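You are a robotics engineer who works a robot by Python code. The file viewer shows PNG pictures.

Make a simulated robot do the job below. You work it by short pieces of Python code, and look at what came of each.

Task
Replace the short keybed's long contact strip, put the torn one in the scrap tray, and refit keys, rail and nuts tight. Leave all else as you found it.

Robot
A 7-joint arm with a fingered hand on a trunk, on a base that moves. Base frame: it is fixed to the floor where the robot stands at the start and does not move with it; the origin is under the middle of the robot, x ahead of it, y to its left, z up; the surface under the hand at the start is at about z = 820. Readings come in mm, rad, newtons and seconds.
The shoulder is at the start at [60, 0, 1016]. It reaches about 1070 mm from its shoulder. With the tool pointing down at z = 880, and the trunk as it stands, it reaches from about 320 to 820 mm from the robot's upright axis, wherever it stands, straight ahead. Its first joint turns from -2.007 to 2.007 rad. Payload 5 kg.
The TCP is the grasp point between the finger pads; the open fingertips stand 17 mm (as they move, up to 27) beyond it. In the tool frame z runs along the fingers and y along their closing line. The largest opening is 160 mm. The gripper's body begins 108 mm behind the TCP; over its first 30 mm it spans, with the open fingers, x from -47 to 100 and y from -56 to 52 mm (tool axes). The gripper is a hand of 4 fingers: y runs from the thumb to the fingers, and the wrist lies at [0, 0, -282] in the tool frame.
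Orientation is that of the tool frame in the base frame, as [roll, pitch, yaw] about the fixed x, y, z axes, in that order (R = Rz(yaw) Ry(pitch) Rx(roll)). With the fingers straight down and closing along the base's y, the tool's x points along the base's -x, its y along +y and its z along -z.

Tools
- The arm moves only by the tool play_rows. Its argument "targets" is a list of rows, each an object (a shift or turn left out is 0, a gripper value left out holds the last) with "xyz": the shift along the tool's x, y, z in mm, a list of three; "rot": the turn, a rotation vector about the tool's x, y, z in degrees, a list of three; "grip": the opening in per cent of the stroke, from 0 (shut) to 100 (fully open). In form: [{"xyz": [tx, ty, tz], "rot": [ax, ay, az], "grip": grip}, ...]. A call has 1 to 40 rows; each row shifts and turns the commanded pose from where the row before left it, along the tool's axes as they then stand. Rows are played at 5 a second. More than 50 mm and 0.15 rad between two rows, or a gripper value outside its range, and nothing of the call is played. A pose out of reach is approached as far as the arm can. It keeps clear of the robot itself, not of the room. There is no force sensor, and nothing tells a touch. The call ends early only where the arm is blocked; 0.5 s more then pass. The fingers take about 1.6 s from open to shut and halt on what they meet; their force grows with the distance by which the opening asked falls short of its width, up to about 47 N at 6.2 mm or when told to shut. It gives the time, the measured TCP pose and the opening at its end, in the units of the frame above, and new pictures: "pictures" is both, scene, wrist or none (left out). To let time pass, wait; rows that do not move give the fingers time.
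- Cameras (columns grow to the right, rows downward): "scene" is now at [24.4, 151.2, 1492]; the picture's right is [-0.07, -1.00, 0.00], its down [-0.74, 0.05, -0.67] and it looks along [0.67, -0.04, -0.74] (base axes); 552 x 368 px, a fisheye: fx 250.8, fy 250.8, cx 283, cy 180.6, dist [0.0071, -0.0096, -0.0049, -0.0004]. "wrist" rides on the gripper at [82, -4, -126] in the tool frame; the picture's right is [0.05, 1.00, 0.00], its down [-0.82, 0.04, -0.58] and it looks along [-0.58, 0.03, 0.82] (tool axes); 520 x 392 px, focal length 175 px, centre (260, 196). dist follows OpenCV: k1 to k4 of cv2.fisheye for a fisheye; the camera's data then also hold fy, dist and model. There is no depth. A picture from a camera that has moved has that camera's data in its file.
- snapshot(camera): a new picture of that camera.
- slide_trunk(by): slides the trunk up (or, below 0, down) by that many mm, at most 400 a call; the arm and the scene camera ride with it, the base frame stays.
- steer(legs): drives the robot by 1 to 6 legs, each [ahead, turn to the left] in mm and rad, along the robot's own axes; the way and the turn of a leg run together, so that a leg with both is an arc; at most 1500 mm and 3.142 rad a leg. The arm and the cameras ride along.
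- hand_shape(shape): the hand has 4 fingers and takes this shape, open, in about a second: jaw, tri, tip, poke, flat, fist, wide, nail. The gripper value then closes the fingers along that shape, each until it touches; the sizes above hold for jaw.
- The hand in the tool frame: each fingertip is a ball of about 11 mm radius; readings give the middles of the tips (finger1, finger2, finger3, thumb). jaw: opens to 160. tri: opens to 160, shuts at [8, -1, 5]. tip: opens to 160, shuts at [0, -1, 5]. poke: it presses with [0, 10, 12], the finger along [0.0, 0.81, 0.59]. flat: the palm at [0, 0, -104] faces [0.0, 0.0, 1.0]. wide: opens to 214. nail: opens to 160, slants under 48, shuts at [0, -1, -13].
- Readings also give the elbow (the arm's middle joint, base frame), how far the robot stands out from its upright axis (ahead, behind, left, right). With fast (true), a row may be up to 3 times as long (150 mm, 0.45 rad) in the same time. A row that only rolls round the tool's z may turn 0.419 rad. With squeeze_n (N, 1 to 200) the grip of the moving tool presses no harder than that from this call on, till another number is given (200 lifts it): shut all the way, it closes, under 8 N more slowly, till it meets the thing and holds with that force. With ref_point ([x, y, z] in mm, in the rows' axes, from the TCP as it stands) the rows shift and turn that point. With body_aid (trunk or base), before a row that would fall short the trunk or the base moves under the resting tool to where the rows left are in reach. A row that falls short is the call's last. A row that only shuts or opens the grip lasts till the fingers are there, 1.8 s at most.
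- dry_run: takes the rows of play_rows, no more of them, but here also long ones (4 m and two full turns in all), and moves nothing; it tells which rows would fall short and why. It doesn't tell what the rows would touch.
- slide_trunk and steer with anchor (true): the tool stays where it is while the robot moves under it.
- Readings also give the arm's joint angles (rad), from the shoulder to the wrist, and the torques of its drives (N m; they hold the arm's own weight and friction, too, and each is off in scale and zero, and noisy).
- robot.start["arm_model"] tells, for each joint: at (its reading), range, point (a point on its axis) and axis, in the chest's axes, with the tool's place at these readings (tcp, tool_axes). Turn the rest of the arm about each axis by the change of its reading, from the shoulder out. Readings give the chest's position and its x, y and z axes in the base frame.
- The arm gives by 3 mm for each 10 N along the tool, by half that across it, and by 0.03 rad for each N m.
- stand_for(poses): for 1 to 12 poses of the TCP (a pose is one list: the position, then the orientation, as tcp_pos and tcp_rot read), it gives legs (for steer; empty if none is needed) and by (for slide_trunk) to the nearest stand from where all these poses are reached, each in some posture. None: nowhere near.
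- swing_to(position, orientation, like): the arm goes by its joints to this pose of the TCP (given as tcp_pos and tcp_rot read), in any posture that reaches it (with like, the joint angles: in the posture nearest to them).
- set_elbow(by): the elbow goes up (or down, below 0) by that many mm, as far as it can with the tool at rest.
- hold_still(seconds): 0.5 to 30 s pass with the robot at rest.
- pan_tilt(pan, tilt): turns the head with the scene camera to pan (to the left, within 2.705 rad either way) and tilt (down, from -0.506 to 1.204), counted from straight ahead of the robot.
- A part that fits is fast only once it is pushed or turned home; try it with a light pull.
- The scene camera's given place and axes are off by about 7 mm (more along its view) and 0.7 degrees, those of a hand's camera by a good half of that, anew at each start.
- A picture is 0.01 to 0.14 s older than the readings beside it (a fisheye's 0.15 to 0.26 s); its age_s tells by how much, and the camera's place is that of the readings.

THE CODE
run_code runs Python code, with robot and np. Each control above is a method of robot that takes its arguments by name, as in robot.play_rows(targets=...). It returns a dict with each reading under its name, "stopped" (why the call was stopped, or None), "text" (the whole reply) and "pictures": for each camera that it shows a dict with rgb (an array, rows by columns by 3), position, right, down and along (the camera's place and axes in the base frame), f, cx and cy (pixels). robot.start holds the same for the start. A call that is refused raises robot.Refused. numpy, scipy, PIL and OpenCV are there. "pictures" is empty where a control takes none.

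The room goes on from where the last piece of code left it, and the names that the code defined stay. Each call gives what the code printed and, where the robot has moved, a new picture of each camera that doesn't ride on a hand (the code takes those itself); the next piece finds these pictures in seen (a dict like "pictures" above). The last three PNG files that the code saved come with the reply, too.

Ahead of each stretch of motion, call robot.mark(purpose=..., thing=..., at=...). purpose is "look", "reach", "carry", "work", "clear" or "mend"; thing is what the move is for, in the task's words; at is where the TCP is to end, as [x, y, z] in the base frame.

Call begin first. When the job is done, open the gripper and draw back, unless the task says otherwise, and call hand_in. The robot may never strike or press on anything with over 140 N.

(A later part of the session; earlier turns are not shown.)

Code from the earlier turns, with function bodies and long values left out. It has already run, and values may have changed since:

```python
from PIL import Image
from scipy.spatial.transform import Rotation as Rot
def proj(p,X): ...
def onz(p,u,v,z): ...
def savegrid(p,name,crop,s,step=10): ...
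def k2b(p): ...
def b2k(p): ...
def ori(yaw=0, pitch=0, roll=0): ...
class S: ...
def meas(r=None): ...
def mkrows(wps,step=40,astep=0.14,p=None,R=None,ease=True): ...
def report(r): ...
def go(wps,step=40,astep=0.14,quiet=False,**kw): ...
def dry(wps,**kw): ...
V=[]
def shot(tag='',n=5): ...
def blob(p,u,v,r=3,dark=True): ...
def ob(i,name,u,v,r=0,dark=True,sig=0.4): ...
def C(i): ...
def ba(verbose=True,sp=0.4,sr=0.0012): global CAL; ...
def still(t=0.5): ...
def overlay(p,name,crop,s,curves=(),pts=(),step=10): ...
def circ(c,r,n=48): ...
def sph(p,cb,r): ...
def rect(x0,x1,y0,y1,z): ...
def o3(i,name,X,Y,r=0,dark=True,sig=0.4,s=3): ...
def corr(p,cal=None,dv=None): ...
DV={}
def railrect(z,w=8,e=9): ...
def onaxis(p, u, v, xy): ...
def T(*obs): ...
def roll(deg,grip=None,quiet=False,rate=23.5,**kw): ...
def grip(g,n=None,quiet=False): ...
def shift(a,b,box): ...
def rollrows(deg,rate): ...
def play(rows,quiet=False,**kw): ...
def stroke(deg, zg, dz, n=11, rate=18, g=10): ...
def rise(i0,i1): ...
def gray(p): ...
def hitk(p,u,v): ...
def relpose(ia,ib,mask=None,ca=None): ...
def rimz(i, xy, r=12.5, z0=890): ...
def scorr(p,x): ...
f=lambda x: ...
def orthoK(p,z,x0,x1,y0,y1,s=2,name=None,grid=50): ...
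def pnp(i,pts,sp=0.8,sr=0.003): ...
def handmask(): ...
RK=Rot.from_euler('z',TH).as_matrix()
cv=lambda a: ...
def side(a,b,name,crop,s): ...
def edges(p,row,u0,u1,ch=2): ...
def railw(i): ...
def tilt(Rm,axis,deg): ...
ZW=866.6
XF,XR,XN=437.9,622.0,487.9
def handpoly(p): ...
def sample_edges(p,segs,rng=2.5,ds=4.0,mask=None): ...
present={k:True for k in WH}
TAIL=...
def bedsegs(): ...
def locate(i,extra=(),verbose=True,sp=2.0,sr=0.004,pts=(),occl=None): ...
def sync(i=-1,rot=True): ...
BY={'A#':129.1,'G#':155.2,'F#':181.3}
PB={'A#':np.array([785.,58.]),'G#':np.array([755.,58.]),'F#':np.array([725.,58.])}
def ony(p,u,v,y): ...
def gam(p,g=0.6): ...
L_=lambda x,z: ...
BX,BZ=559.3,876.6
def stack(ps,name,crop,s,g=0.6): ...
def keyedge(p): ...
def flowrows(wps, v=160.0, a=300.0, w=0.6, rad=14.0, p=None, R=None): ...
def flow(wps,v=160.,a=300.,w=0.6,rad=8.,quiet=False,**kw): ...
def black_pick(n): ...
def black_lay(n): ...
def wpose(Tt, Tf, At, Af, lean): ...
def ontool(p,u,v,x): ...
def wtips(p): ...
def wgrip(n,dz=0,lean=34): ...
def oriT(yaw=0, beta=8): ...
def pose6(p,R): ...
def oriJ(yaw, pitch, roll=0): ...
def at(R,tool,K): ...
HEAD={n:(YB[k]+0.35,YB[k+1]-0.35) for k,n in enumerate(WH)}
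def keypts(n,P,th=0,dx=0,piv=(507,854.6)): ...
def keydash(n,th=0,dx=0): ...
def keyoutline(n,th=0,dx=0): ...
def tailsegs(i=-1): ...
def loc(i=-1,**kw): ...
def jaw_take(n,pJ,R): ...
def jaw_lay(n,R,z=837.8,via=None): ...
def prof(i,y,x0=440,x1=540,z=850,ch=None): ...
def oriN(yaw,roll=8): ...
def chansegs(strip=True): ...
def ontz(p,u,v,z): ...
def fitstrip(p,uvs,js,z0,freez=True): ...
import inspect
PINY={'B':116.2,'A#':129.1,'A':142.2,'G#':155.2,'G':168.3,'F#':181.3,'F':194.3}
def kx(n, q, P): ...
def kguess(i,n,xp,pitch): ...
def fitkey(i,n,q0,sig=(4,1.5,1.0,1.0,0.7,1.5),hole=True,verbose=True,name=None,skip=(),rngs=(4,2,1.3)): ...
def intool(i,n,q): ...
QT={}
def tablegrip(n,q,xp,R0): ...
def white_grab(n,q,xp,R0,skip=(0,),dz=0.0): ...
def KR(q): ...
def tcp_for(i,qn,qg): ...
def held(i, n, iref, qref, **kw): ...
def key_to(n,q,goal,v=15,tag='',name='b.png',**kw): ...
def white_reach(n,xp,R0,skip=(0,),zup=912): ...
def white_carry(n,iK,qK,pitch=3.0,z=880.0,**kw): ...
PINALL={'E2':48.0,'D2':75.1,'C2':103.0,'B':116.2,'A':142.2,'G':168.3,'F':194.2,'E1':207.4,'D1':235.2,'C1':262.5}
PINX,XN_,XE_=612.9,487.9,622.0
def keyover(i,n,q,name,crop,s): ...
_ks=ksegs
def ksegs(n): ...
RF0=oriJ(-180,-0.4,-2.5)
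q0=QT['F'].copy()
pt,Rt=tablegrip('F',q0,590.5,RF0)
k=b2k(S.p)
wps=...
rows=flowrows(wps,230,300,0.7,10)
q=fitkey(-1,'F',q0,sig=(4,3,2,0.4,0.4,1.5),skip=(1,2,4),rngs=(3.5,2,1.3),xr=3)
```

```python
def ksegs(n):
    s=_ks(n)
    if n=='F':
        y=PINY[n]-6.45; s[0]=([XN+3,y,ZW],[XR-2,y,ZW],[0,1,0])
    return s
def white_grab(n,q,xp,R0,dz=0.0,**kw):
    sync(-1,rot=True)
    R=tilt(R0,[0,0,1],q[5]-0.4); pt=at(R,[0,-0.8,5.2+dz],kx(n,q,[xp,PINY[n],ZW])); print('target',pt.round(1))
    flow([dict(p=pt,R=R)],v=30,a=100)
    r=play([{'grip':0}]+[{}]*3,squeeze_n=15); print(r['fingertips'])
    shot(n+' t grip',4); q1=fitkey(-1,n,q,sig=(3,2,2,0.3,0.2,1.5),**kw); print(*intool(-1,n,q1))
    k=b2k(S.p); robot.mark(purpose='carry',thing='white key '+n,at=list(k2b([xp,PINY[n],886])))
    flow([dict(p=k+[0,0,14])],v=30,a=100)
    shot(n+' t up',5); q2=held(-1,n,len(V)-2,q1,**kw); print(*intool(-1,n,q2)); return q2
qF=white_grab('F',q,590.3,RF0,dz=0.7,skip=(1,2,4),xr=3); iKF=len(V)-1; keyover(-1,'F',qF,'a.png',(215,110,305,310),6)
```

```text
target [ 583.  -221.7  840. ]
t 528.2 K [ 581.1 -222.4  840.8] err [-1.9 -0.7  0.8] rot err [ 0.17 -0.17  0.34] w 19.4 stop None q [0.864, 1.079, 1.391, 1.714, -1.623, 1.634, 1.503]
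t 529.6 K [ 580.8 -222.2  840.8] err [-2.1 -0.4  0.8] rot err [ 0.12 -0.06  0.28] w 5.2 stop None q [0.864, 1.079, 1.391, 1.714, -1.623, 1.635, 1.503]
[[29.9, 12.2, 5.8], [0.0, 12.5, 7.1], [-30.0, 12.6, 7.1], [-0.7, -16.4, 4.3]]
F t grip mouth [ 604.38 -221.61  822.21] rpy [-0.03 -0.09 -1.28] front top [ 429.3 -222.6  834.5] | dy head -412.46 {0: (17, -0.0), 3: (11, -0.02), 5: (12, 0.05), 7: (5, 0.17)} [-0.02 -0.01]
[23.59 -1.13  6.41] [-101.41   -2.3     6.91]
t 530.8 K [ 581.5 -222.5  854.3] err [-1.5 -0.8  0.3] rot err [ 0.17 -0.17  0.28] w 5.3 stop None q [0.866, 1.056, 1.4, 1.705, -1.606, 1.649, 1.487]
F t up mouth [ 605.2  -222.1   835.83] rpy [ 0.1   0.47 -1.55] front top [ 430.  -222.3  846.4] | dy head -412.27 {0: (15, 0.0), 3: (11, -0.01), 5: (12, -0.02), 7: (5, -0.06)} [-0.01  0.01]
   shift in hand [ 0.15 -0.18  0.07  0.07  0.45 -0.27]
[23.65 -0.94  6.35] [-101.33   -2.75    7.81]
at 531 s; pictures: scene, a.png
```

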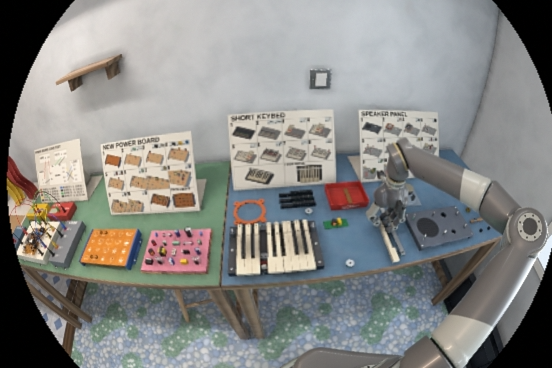

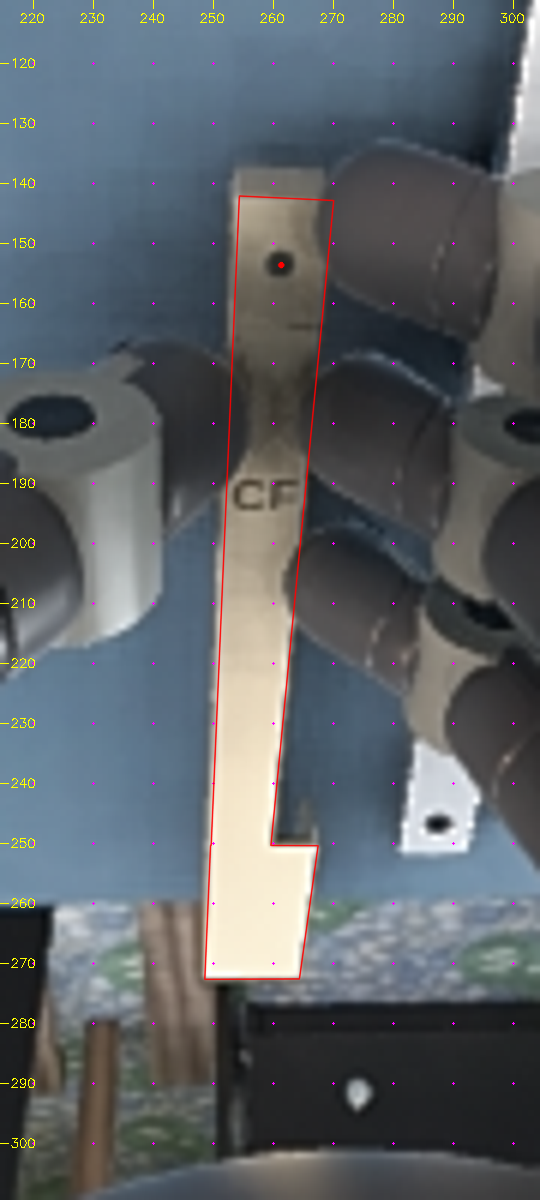

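```python
q=white_carry('F',iKF,qF,pitch=3.2,z=881.0,skip=(1,2,3,4),xr=3); keyover(-1,'F',q,'b.png',(175,120,325,290),7)
def nbholes(i=-1):
    p=C(i); out={}
    for n in ('E1','D1','C1'):
        u,v=proj(p,k2b([PINX,PINALL[n],ZW+1.5])); out[n]=b2k(onz(p,*blob(p,u,v,4),ZW+1.5))[:2].round(1)
    print(out)
nbholes(); nbholes(95)
```

```text
[588.3 193.2 898.3]
t 536.6 K [591.5 195.5 897.9] err [ 3.2  2.3 -0.4] rot err [ 0.25  0.04 -0.28] w 4.8 stop None q [0.099, 1.012, 1.435, 1.634, -1.604, 1.728, 2.145]
F hover 113 4 res 0.14 tcp [590.97 193.82 898.05] d [-0.56 -1.65  0.15] [ 0.13 -0.22  0.12]
F hover mouth [615.72 194.77 880.88] rpy [ 0.34  3.27 -0.64] front top [440.3 191.8 882.9] | dy head 2.16 {0: (15, -0.02), 5: (12, -0.0), 7: (5, -0.01)} [-0.03  0.  ]
   shift in hand [ 0.13 -0.1   0.07 -0.05 -0.11 -0.46]
{'E1': array([614.1, 206.2]), 'D1': array([613.2, 234.1]), 'C1': array([613.3, 262.4])}
{'E1': array([610.9, 204.7]), 'D1': array([613.1, 234.1]), 'C1': array([613.1, 262.1])}
at 537 s; pictures: scene, b.png
```

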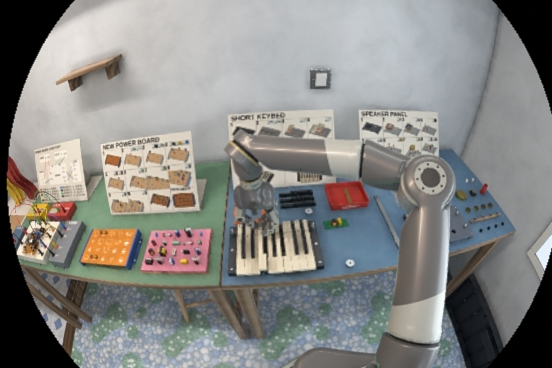

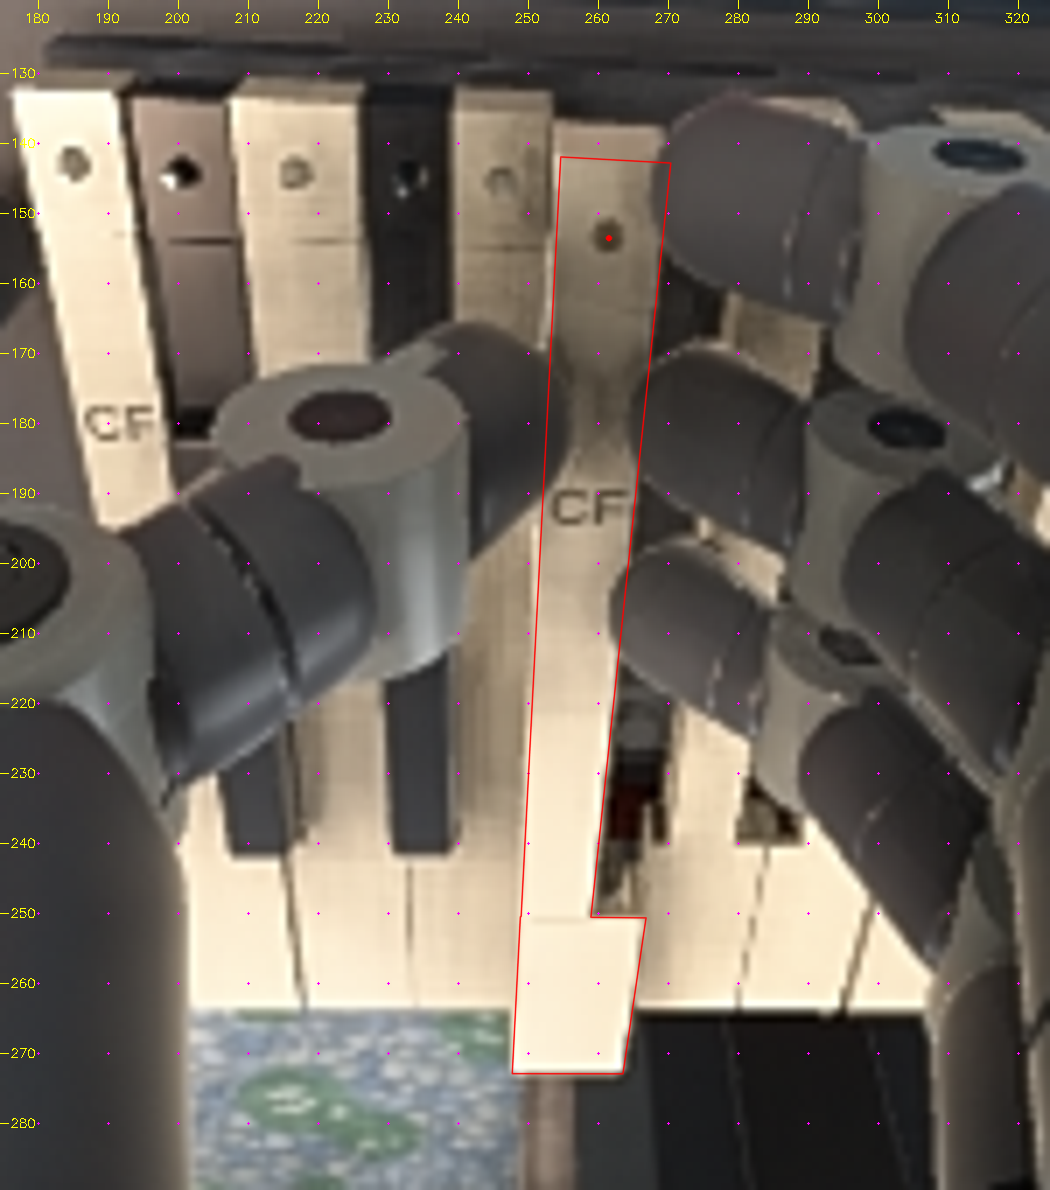

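```python
q=key_to('F',q,[PINX+0.5,PINY['F'],878.6,q[3],q[4],0.0],tag='align',skip=(1,2,3,4),xr=3,name=None); keyover(-1,'F',q,'b.png',(175,120,325,290),7); nbholes()
```

```text
t 537.6 K [587.1 194.1 894.4] err [-1.6  1.1 -1.4] rot err [-0.65  0.2   0.31] w 4.8 stop None q [0.103, 1.011, 1.433, 1.649, -1.606, 1.724, 2.138]
F align 115 4 res 0.18 tcp [586.96 192.31 894.25] d [-0.13 -1.8  -0.15] [ 0.39 -0.06 -0.01]
F align mouth [611.52 193.58 876.77] rpy [0.11 3.07 0.33] front top [436.2 187.7 879.4] | dy head -1.5 {0: (15, -0.01), 5: (12, 0.01), 7: (5, 0.02)} [-0.01 -0.  ]
   shift in hand [-0.13  0.   -0.24  0.03 -0.06  0.01]
{'E1': array([613.4, 206.7]), 'D1': array([613. , 233.7]), 'C1': array([613.1, 262. ])}
at 538 s; pictures: scene, b.png
```

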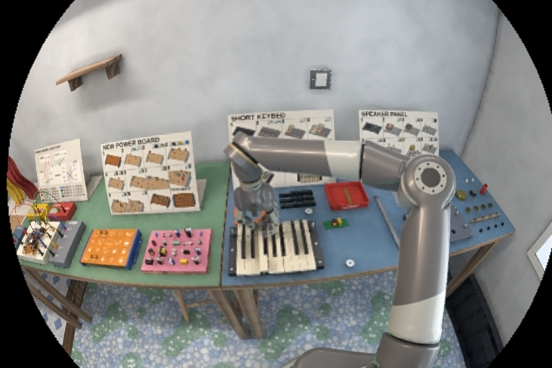

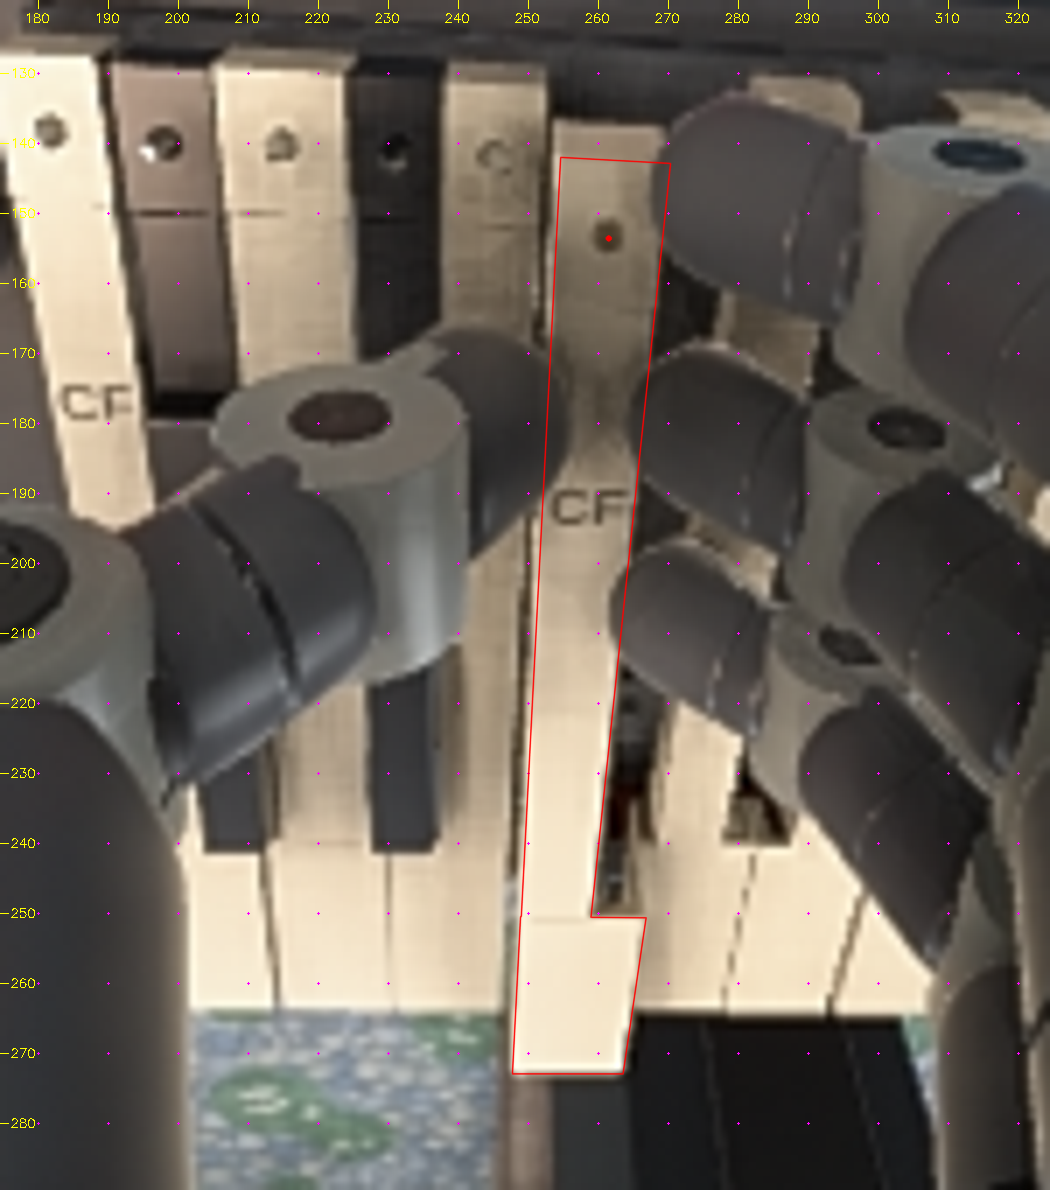

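```python
q=key_to('F',q,[PINX-0.3,PINY['F']+0.1,876.9,q[3],q[4],0.12],tag='align2',skip=(1,2,3,4),xr=3,name=None); keyover(-1,'F',q,'b.png',(175,120,325,290),7); nbholes()
```

```text
t 538.4 K [588.6 194.  895.3] err [0.6 0.9 0.9] rot err [-0.45  0.07 -0.36] w 4.8 stop None q [0.099, 1.009, 1.429, 1.646, -1.604, 1.726, 2.145]
F align2 115 4 res 0.22 tcp [588.36 192.92 895.74] d [-0.28 -1.05  0.44] [-0.08 -0.4   0.39]
F align2 mouth [612.95 193.92 878.2 ] rpy [-0.44  3.34  0.16] front top [437.6 188.6 880. ] | dy head -0.6 {0: (15, -0.01), 5: (12, 0.0), 7: (5, 0.01)} [-0.01 -0.  ]
   shift in hand [-0.08 -0.04 -0.2  -0.03 -0.06 -0.02]
{'E1': array([613.2, 208.1]), 'D1': array([613.3, 234.3]), 'C1': array([613.2, 262.6])}
at 538 s; pictures: scene, b.png
```

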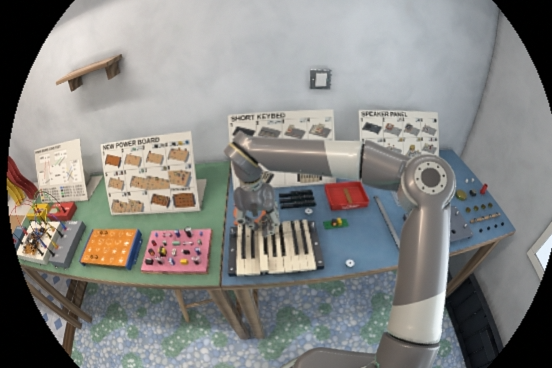

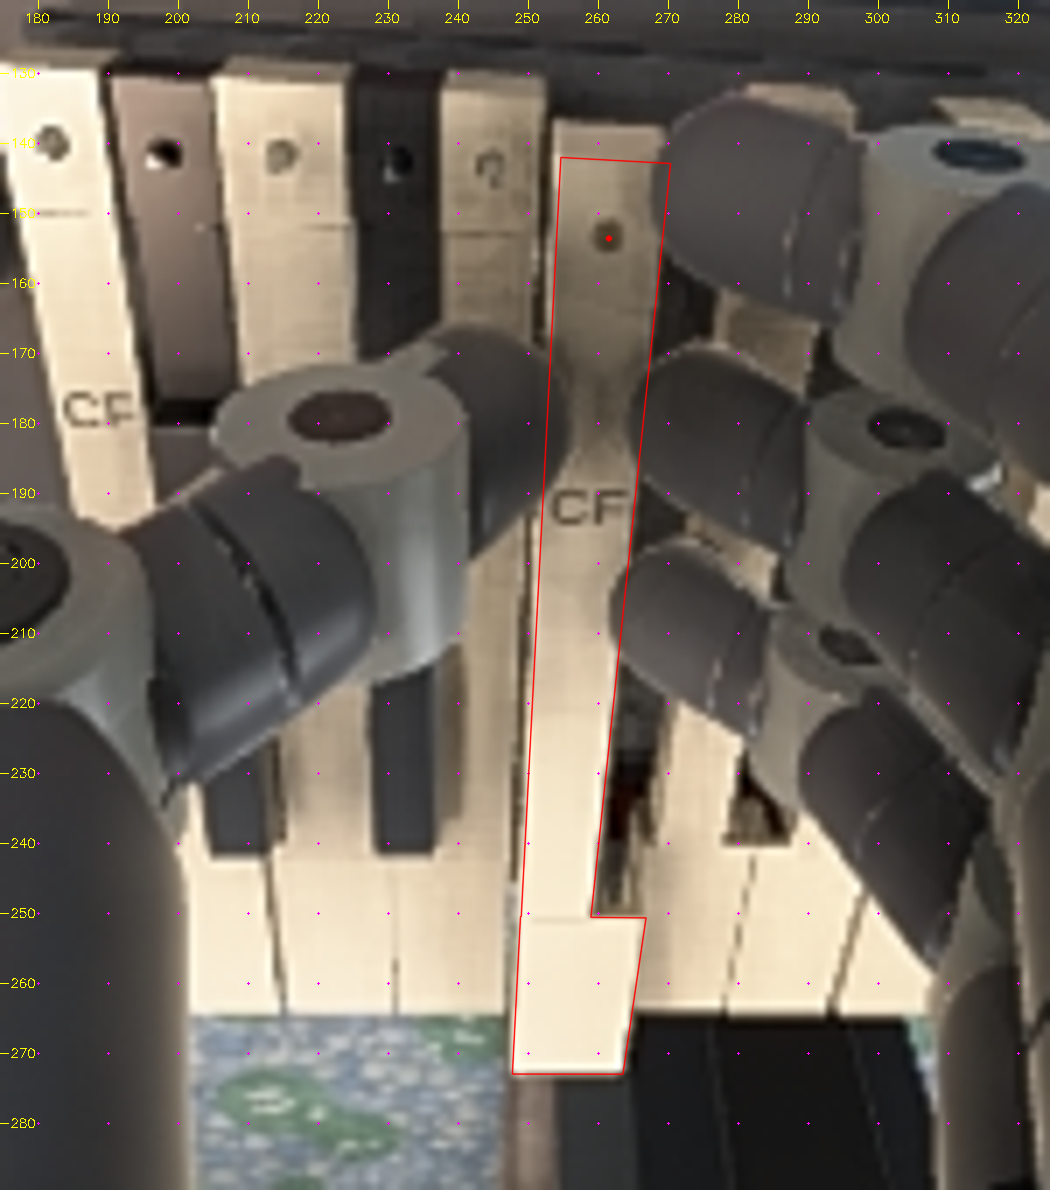

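```python
def edgey(i,a,b,d,rng=3):
    p=C(i); E=sample_edges(p,[(a,b,d)],rng,ds=4.0); Q=np.array([b2k(onz(p,*e[1],a[2])) for e in E]); return Q[:,:2].round(1).tolist() if len(E) else None
tags={V[i]['tag']:i for i in range(len(V))}
for t in ('G fitted','A fitted','B fitted'):
    i=tags[t]; print(t,'G+',edgey(i,[455,177.5,ZW],[486,177.5,ZW],[0,-1,0]),'\n   E1-',edgey(i,[455,201.1,ZW],[520,201.1,ZW],[0,1,0]))
p=C(-1)
for y in (223.4,155.2,132.4,246.1): print(y,edgey(-1,[442,y,ZW],[475,y,ZW],'dark',2))
g=p['rgb'].astype(float).mean(2)
for v in (254,258,262): print(v,g[v,243:253].round(0), proj(p,k2b([b2k(onz(p,247,v,ZW))[0],201.03,ZW])).round(2), proj(p,k2b(kx('F',q,[b2k(onz(p,247,v,868))[0],200.33,854.6]))).round(2))
```

```text
G fitted G+ [[457.2, 177.1], [461.6, 177.2], [466.1, 177.1], [470.5, 177.4], [474.9, 177.3], [479.4, 177.3], [483.8, 177.4]] 
   E1- [[457.1, 201.8], [461.2, 201.8], [465.2, 201.9], [469.3, 201.8], [473.3, 201.8], [477.4, 201.8], [481.5, 201.8], [485.6, 201.9], [489.6, 201.8], [493.7, 201.7], [497.7, 201.8], [501.8, 201.8], [505.9, 201.8], [510.0, 202.0], [514.0, 201.8], [518.0, 201.6]]
A fitted G+ [[479.4, 177.7], [483.8, 177.6]] 
   E1- [[477.4, 201.8], [481.5, 201.9], [485.6, 201.9], [489.6, 201.8], [493.7, 201.9], [497.7, 201.7], [501.8, 201.9], [505.9, 201.8], [510.0, 201.8], [514.0, 201.9], [518.1, 201.8]]
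B fitted G+ [[479.3, 177.4], [483.8, 177.4]] 
   E1- [[481.5, 201.8], [485.6, 201.8], [489.7, 201.8], [493.7, 201.8], [497.8, 201.7], [501.9, 201.8], [505.9, 201.7], [510.0, 201.9], [514.0, 201.6], [518.1, 201.8]]
223.4 [[444.1, 223.5], [448.2, 223.5], [452.3, 223.4], [456.4, 223.4], [460.6, 223.3], [464.7, 223.1], [468.8, 223.1], [473.0, 223.1]]
155.2 [[444.2, 155.6], [448.2, 155.3], [452.4, 155.5], [456.5, 155.5], [460.6, 155.3], [464.8, 155.5], [468.9, 155.5], [473.0, 155.5]]
132.4 [[444.1, 132.6], [448.2, 132.4], [452.3, 132.4], [456.4, 132.4], [460.6, 132.4], [464.7, 132.4], [468.8, 132.4], [472.9, 132.3]]
246.1 [[444.1, 246.1], [448.2, 246.2], [452.2, 246.5], [456.4, 246.4], [460.5, 246.2], [464.7, 246.1], [468.7, 246.5], [472.9, 246.5]]
254 [203. 203. 200. 205. 153. 160. 235. 235. 232. 232.] [247.24 254.  ] [248.29 254.7 ]
258 [207. 205. 208. 212. 140. 166. 235. 233. 231. 231.] [247.06 258.  ] [248.11 258.4 ]
262 [216. 214. 216. 214. 131. 188. 236. 232. 231. 230.] [246.87 262.  ] [247.92 262.09]
at 538 s; pictures: none, as the robot has not moved
```

```python
robot.mark(purpose='work',thing='white key F',at=list(k2b([588.4,193.6,886])))
sync(-1,rot=True); k=b2k(S.p); i0=len(V)-1
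go([dict(p=k+[0,0.65,-0.5]),dict(p=k+[0,0.65,-5.5],step=1.3)])
shot('F tip',6); loc(); q=held(-1,'F',i0,q,skip=(1,2,3,4),xr=3); keyover(-1,'F',q,'b.png',(175,120,325,290),7)
```

```text
t 539.8 K [588.6 195.  889.7] err [ 0.2  1.4 -0.5] rot err [ 0.08  0.4  -0.39] w 0.0 stop None q [0.098, 1.014, 1.424, 1.651, -1.607, 1.716, 2.154]
F tip 104 3 res 0.18 tcp [587.41 193.69 889.6 ] d [-1.16 -1.27 -0.1 ] [-0.1  -0.16  0.05]
F tip mouth [608.38 193.04 872.12] rpy [-0.43  3.18 -1.58] front top [432.9 193.1 874.4] | dy head 3.07 {0: (10, -0.1)} [-0.04 -0.01]
   shift in hand [-3.56 -1.49  0.17  0.04  0.08 -1.41]
at 540 s; pictures: scene, b.png
```

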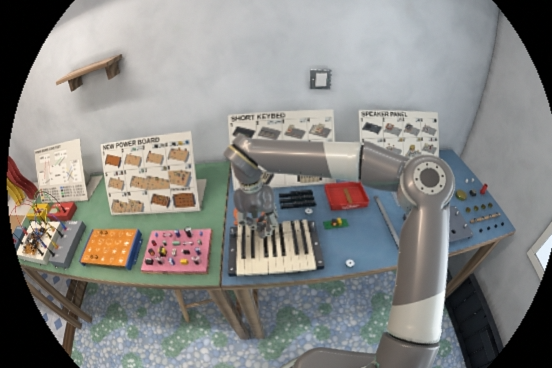

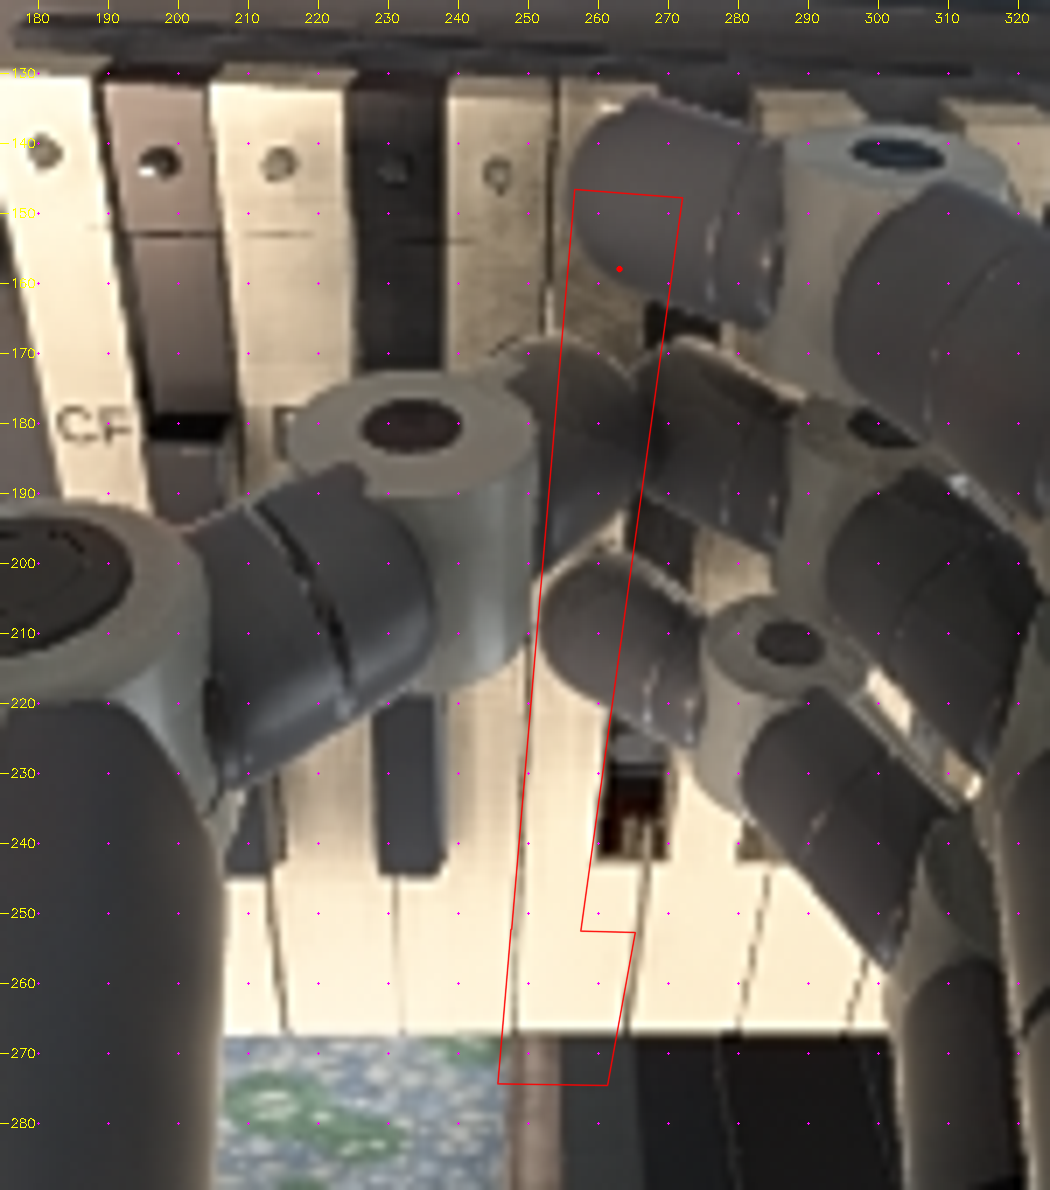

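```python
robot.mark(purpose='clear',thing='white key F',at=list(k2b([589,185,920])))
S.p,S.R=meas(); k=b2k(S.p)
flow([dict(p=k+[0,0,12],v=60,g=22),dict(p=[k[0]+4,k[1]-4,922])],v=110,a=250)
present['F']=True
shot('F fitted',6); loc(); qq=fitkey(-1,'F',[PINX,PINY['F'],854.6,0,0,0],hole=False,sig=(2,1.5,1.5,0.5,0.6,1.0),xr=3,skip=(1,2,3,4))
savegrid(gam(V[-1],0.9),'b.png',(175,105,345,265),7)
```

```text
t 541.3 K [592.5 191.  923.1] err [-0.   0.   1.1] rot err [ 0.  0. -0.] w 35.2 stop None q [0.103, 0.976, 1.447, 1.602, -1.587, 1.773, 2.086]
F fitted 232 4 res 0.21 tcp [591.99 190.15 921.64] d [-0.56 -0.8  -1.46] [-0.14 -0.32  0.08]
F fitted mouth [613.12 193.72 854.46] rpy [-0.28  0.08 -0.21] front top [438.1 189.5 866.2] | dy head 0.13 {0: (32, 0.0), 5: (12, -0.01), 7: (5, -0.0)}
at 541 s; pictures: scene, b.png
```

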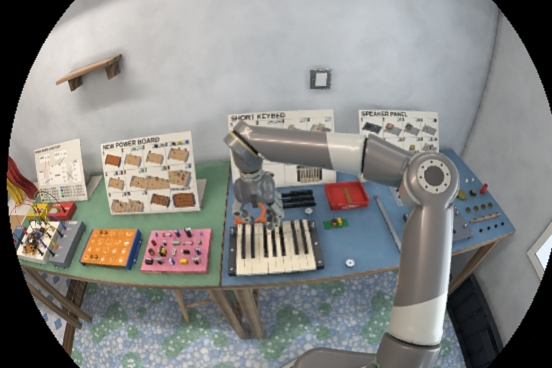

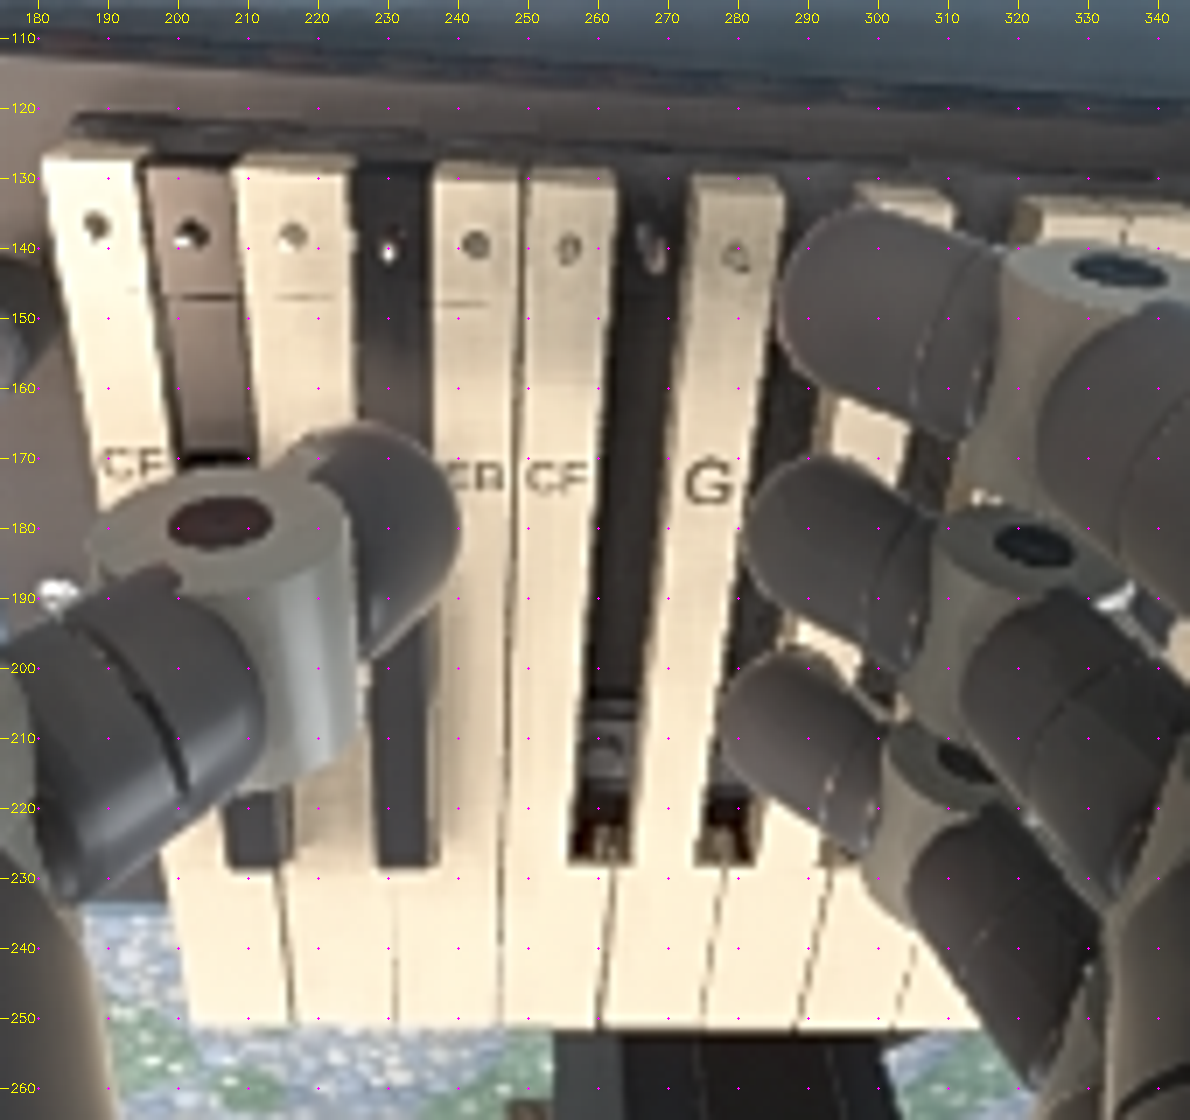

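```python
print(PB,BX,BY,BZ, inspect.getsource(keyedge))
stack([V[i] for i in (75,76,77,78,79)],'a.png',(130,130,390,215),4,g=0.55)
for i in (75,76,77,78,79,68,69,70,71,72,57,58,65,66): print(i,V[i]['tag'],b2k(C(i)['tp']).round(1),V[i]['tips'][[1,3]].tolist())
Image.fromarray(gam(V[79],0.6)['rgb']).resize((1040,784),Image.BICUBIC).save('b.png')
Image.fromarray(gam(V[77],0.6)['rgb']).resize((1040,784),Image.BICUBIC).save('c.png')
```

```text
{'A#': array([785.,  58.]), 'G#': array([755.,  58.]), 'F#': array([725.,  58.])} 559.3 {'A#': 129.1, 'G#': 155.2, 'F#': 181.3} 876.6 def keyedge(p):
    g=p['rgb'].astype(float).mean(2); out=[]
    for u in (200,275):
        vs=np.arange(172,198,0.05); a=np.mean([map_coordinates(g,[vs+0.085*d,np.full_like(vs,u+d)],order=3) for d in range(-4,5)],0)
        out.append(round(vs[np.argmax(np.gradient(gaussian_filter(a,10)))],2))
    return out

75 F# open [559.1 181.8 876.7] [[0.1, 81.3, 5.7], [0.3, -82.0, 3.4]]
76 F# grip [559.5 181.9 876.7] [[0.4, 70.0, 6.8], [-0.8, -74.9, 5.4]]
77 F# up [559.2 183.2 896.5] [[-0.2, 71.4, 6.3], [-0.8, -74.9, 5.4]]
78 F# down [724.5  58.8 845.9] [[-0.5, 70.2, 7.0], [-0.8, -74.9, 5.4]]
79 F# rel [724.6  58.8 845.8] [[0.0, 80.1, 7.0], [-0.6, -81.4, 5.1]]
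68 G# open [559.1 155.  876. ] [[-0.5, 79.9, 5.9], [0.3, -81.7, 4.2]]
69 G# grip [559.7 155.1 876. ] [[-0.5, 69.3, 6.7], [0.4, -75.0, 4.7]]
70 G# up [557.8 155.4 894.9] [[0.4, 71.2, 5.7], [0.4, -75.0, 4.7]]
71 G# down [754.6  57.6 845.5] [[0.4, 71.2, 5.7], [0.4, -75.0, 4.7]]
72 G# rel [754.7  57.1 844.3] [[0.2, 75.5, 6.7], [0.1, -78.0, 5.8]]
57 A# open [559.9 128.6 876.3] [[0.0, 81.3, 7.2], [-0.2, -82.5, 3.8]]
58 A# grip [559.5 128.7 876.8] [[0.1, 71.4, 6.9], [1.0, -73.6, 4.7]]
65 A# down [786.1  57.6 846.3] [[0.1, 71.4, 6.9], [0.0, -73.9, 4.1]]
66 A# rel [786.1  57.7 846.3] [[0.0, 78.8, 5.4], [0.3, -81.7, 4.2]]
at 541 s; pictures: a.png, b.png, c.png
```

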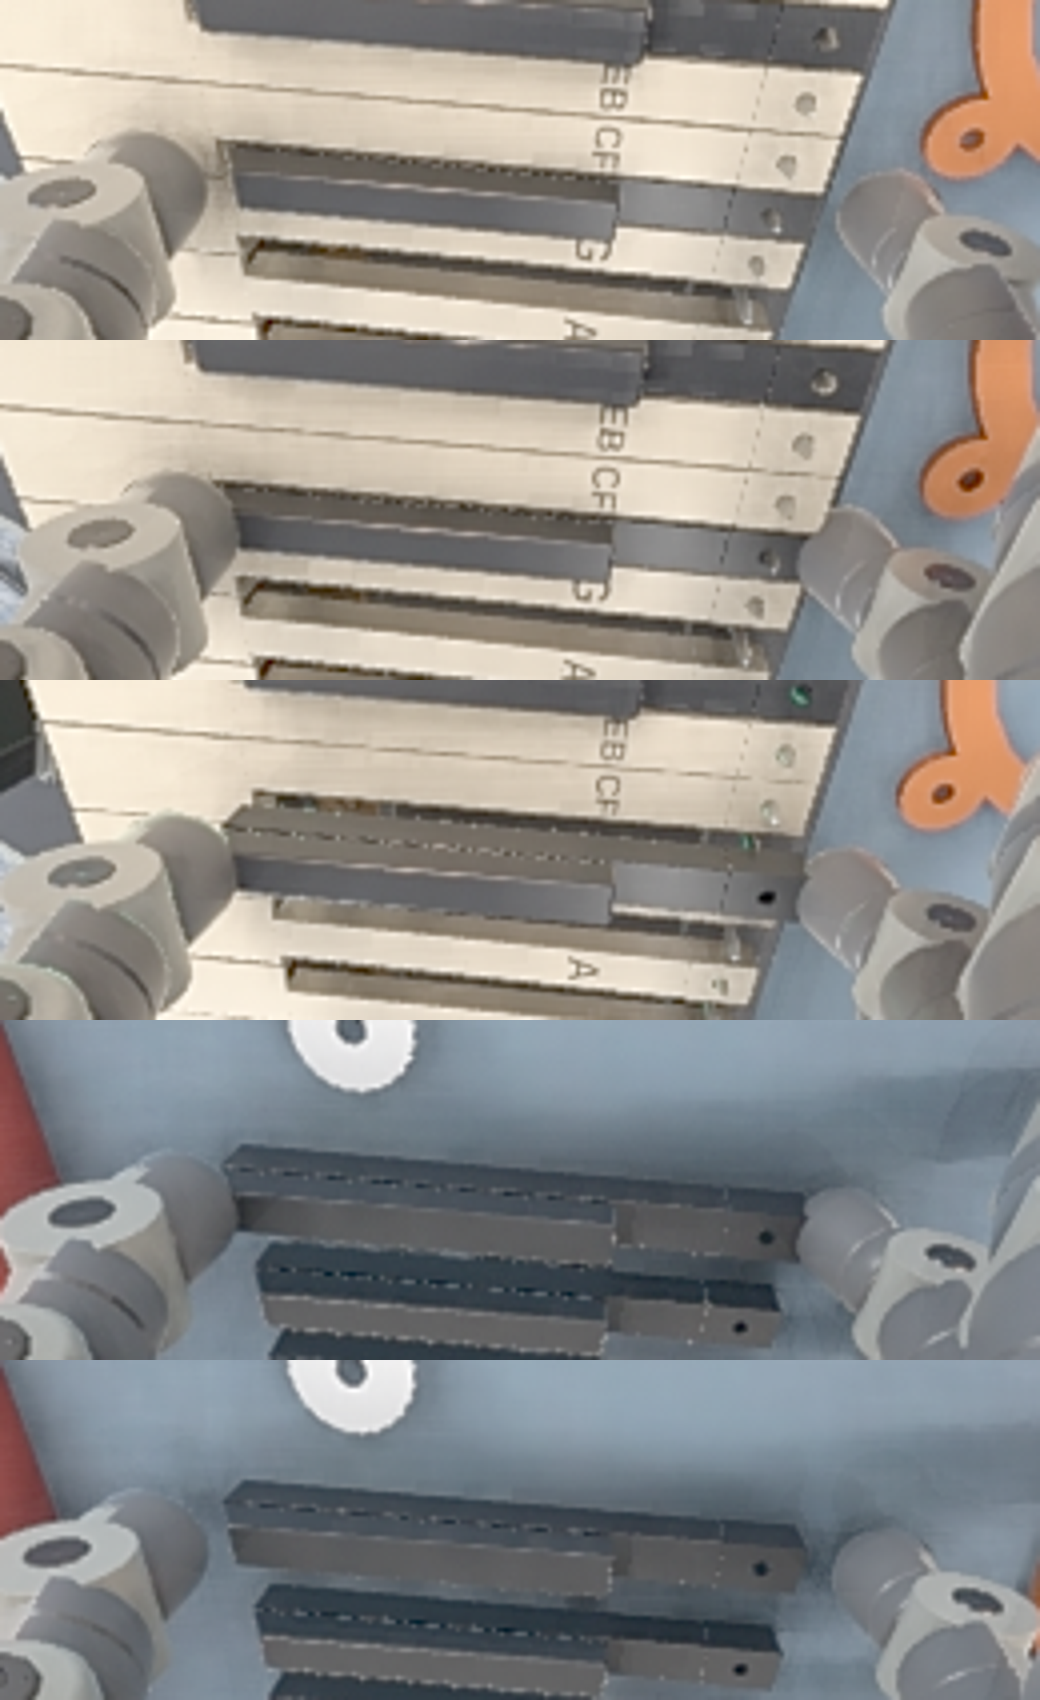

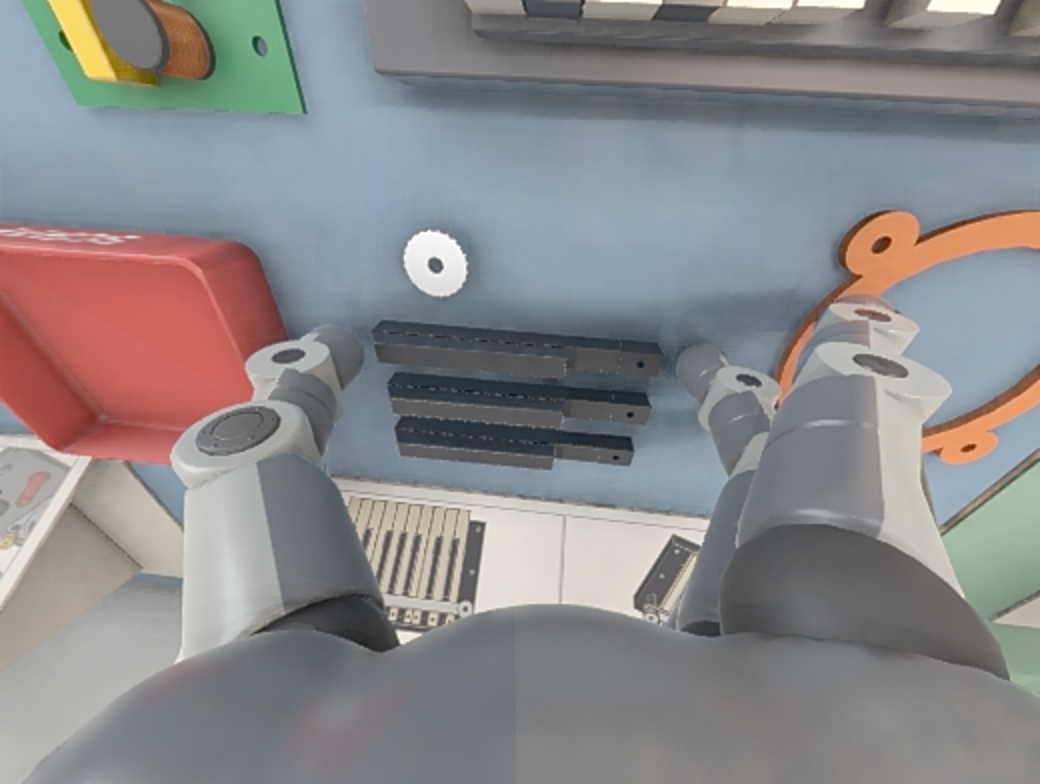

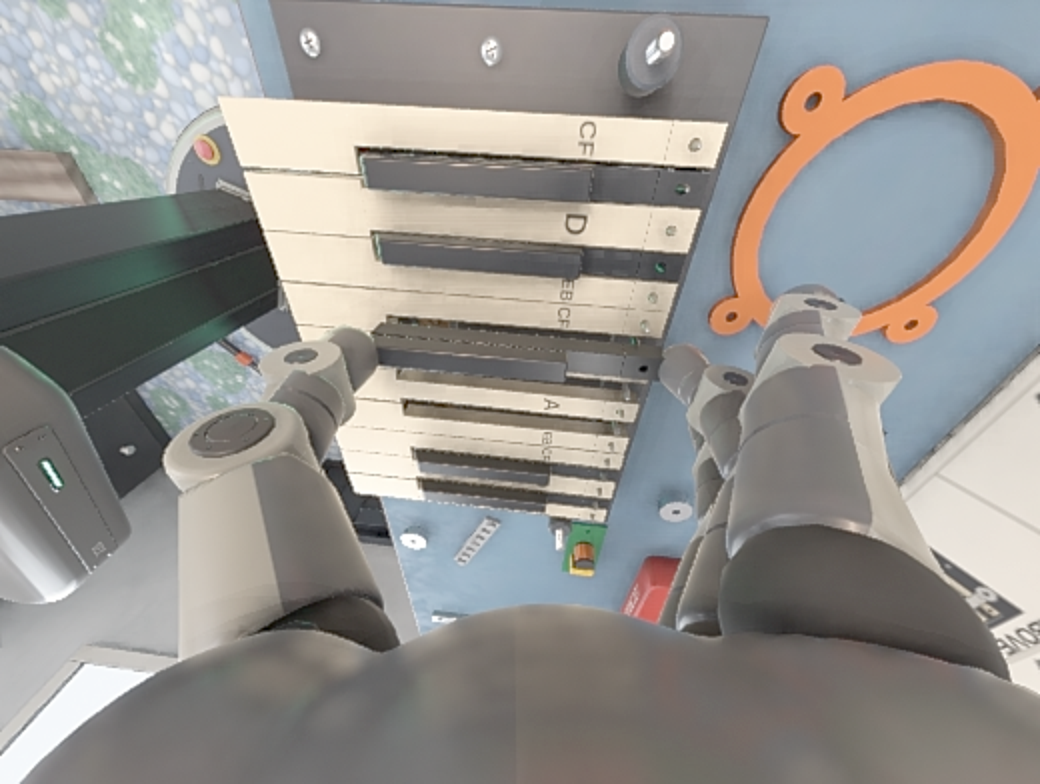

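```python
def bwire(n,q):
    y=PINY[n]; w=5.75
    prof=[[490,854.6],[490,866.6],[495.3,877.3],[578,877.3],[578,866.6],[622,866.6],[622,854.6],[490,854.6]]
    return [kx(n,q,[[a,y+s*w,b] for a,b in prof]) for s in (1,-1)]
q0=np.array([PINX,PINY['F#'],854.6,0,0,0])
overlay(gam(C(75),0.55),'a.png',(170,150,345,200),7,curves=bwire('F#',q0),pts=[[PINX,PINY['F#'],ZW]])
def carry_q(ia,ib,qref):
    a,b=C(ia),C(ib); D=RK.T@b['tR']@a['tR'].T@RK
    e=Rot.from_matrix(D@KR(qref)).as_euler('xyz',degrees=True)
    return np.r_[b2k(b['tp'])+D@(qref[:3]-b2k(a['tp'])),e[0],-e[1],e[2]]
q1=carry_q(76,77,q0); overlay(gam(C(77),0.55),'b.png',(170,150,345,200),7,curves=bwire('F#',q1),pts=[kx('F#',q1,[PINX,PINY['F#'],ZW])])
savegrid(gam(C(78),0.45),'c.png',(170,150,345,200),7)
Image.fromarray(np.vstack([np.array(Image.open(f)) for f in ('a.png','b.png','c.png')])).save('d.png')
import os
for f in ('a.png','b.png','c.png'): os.remove(f)
```

```text
at 541 s; pictures: d.png
```

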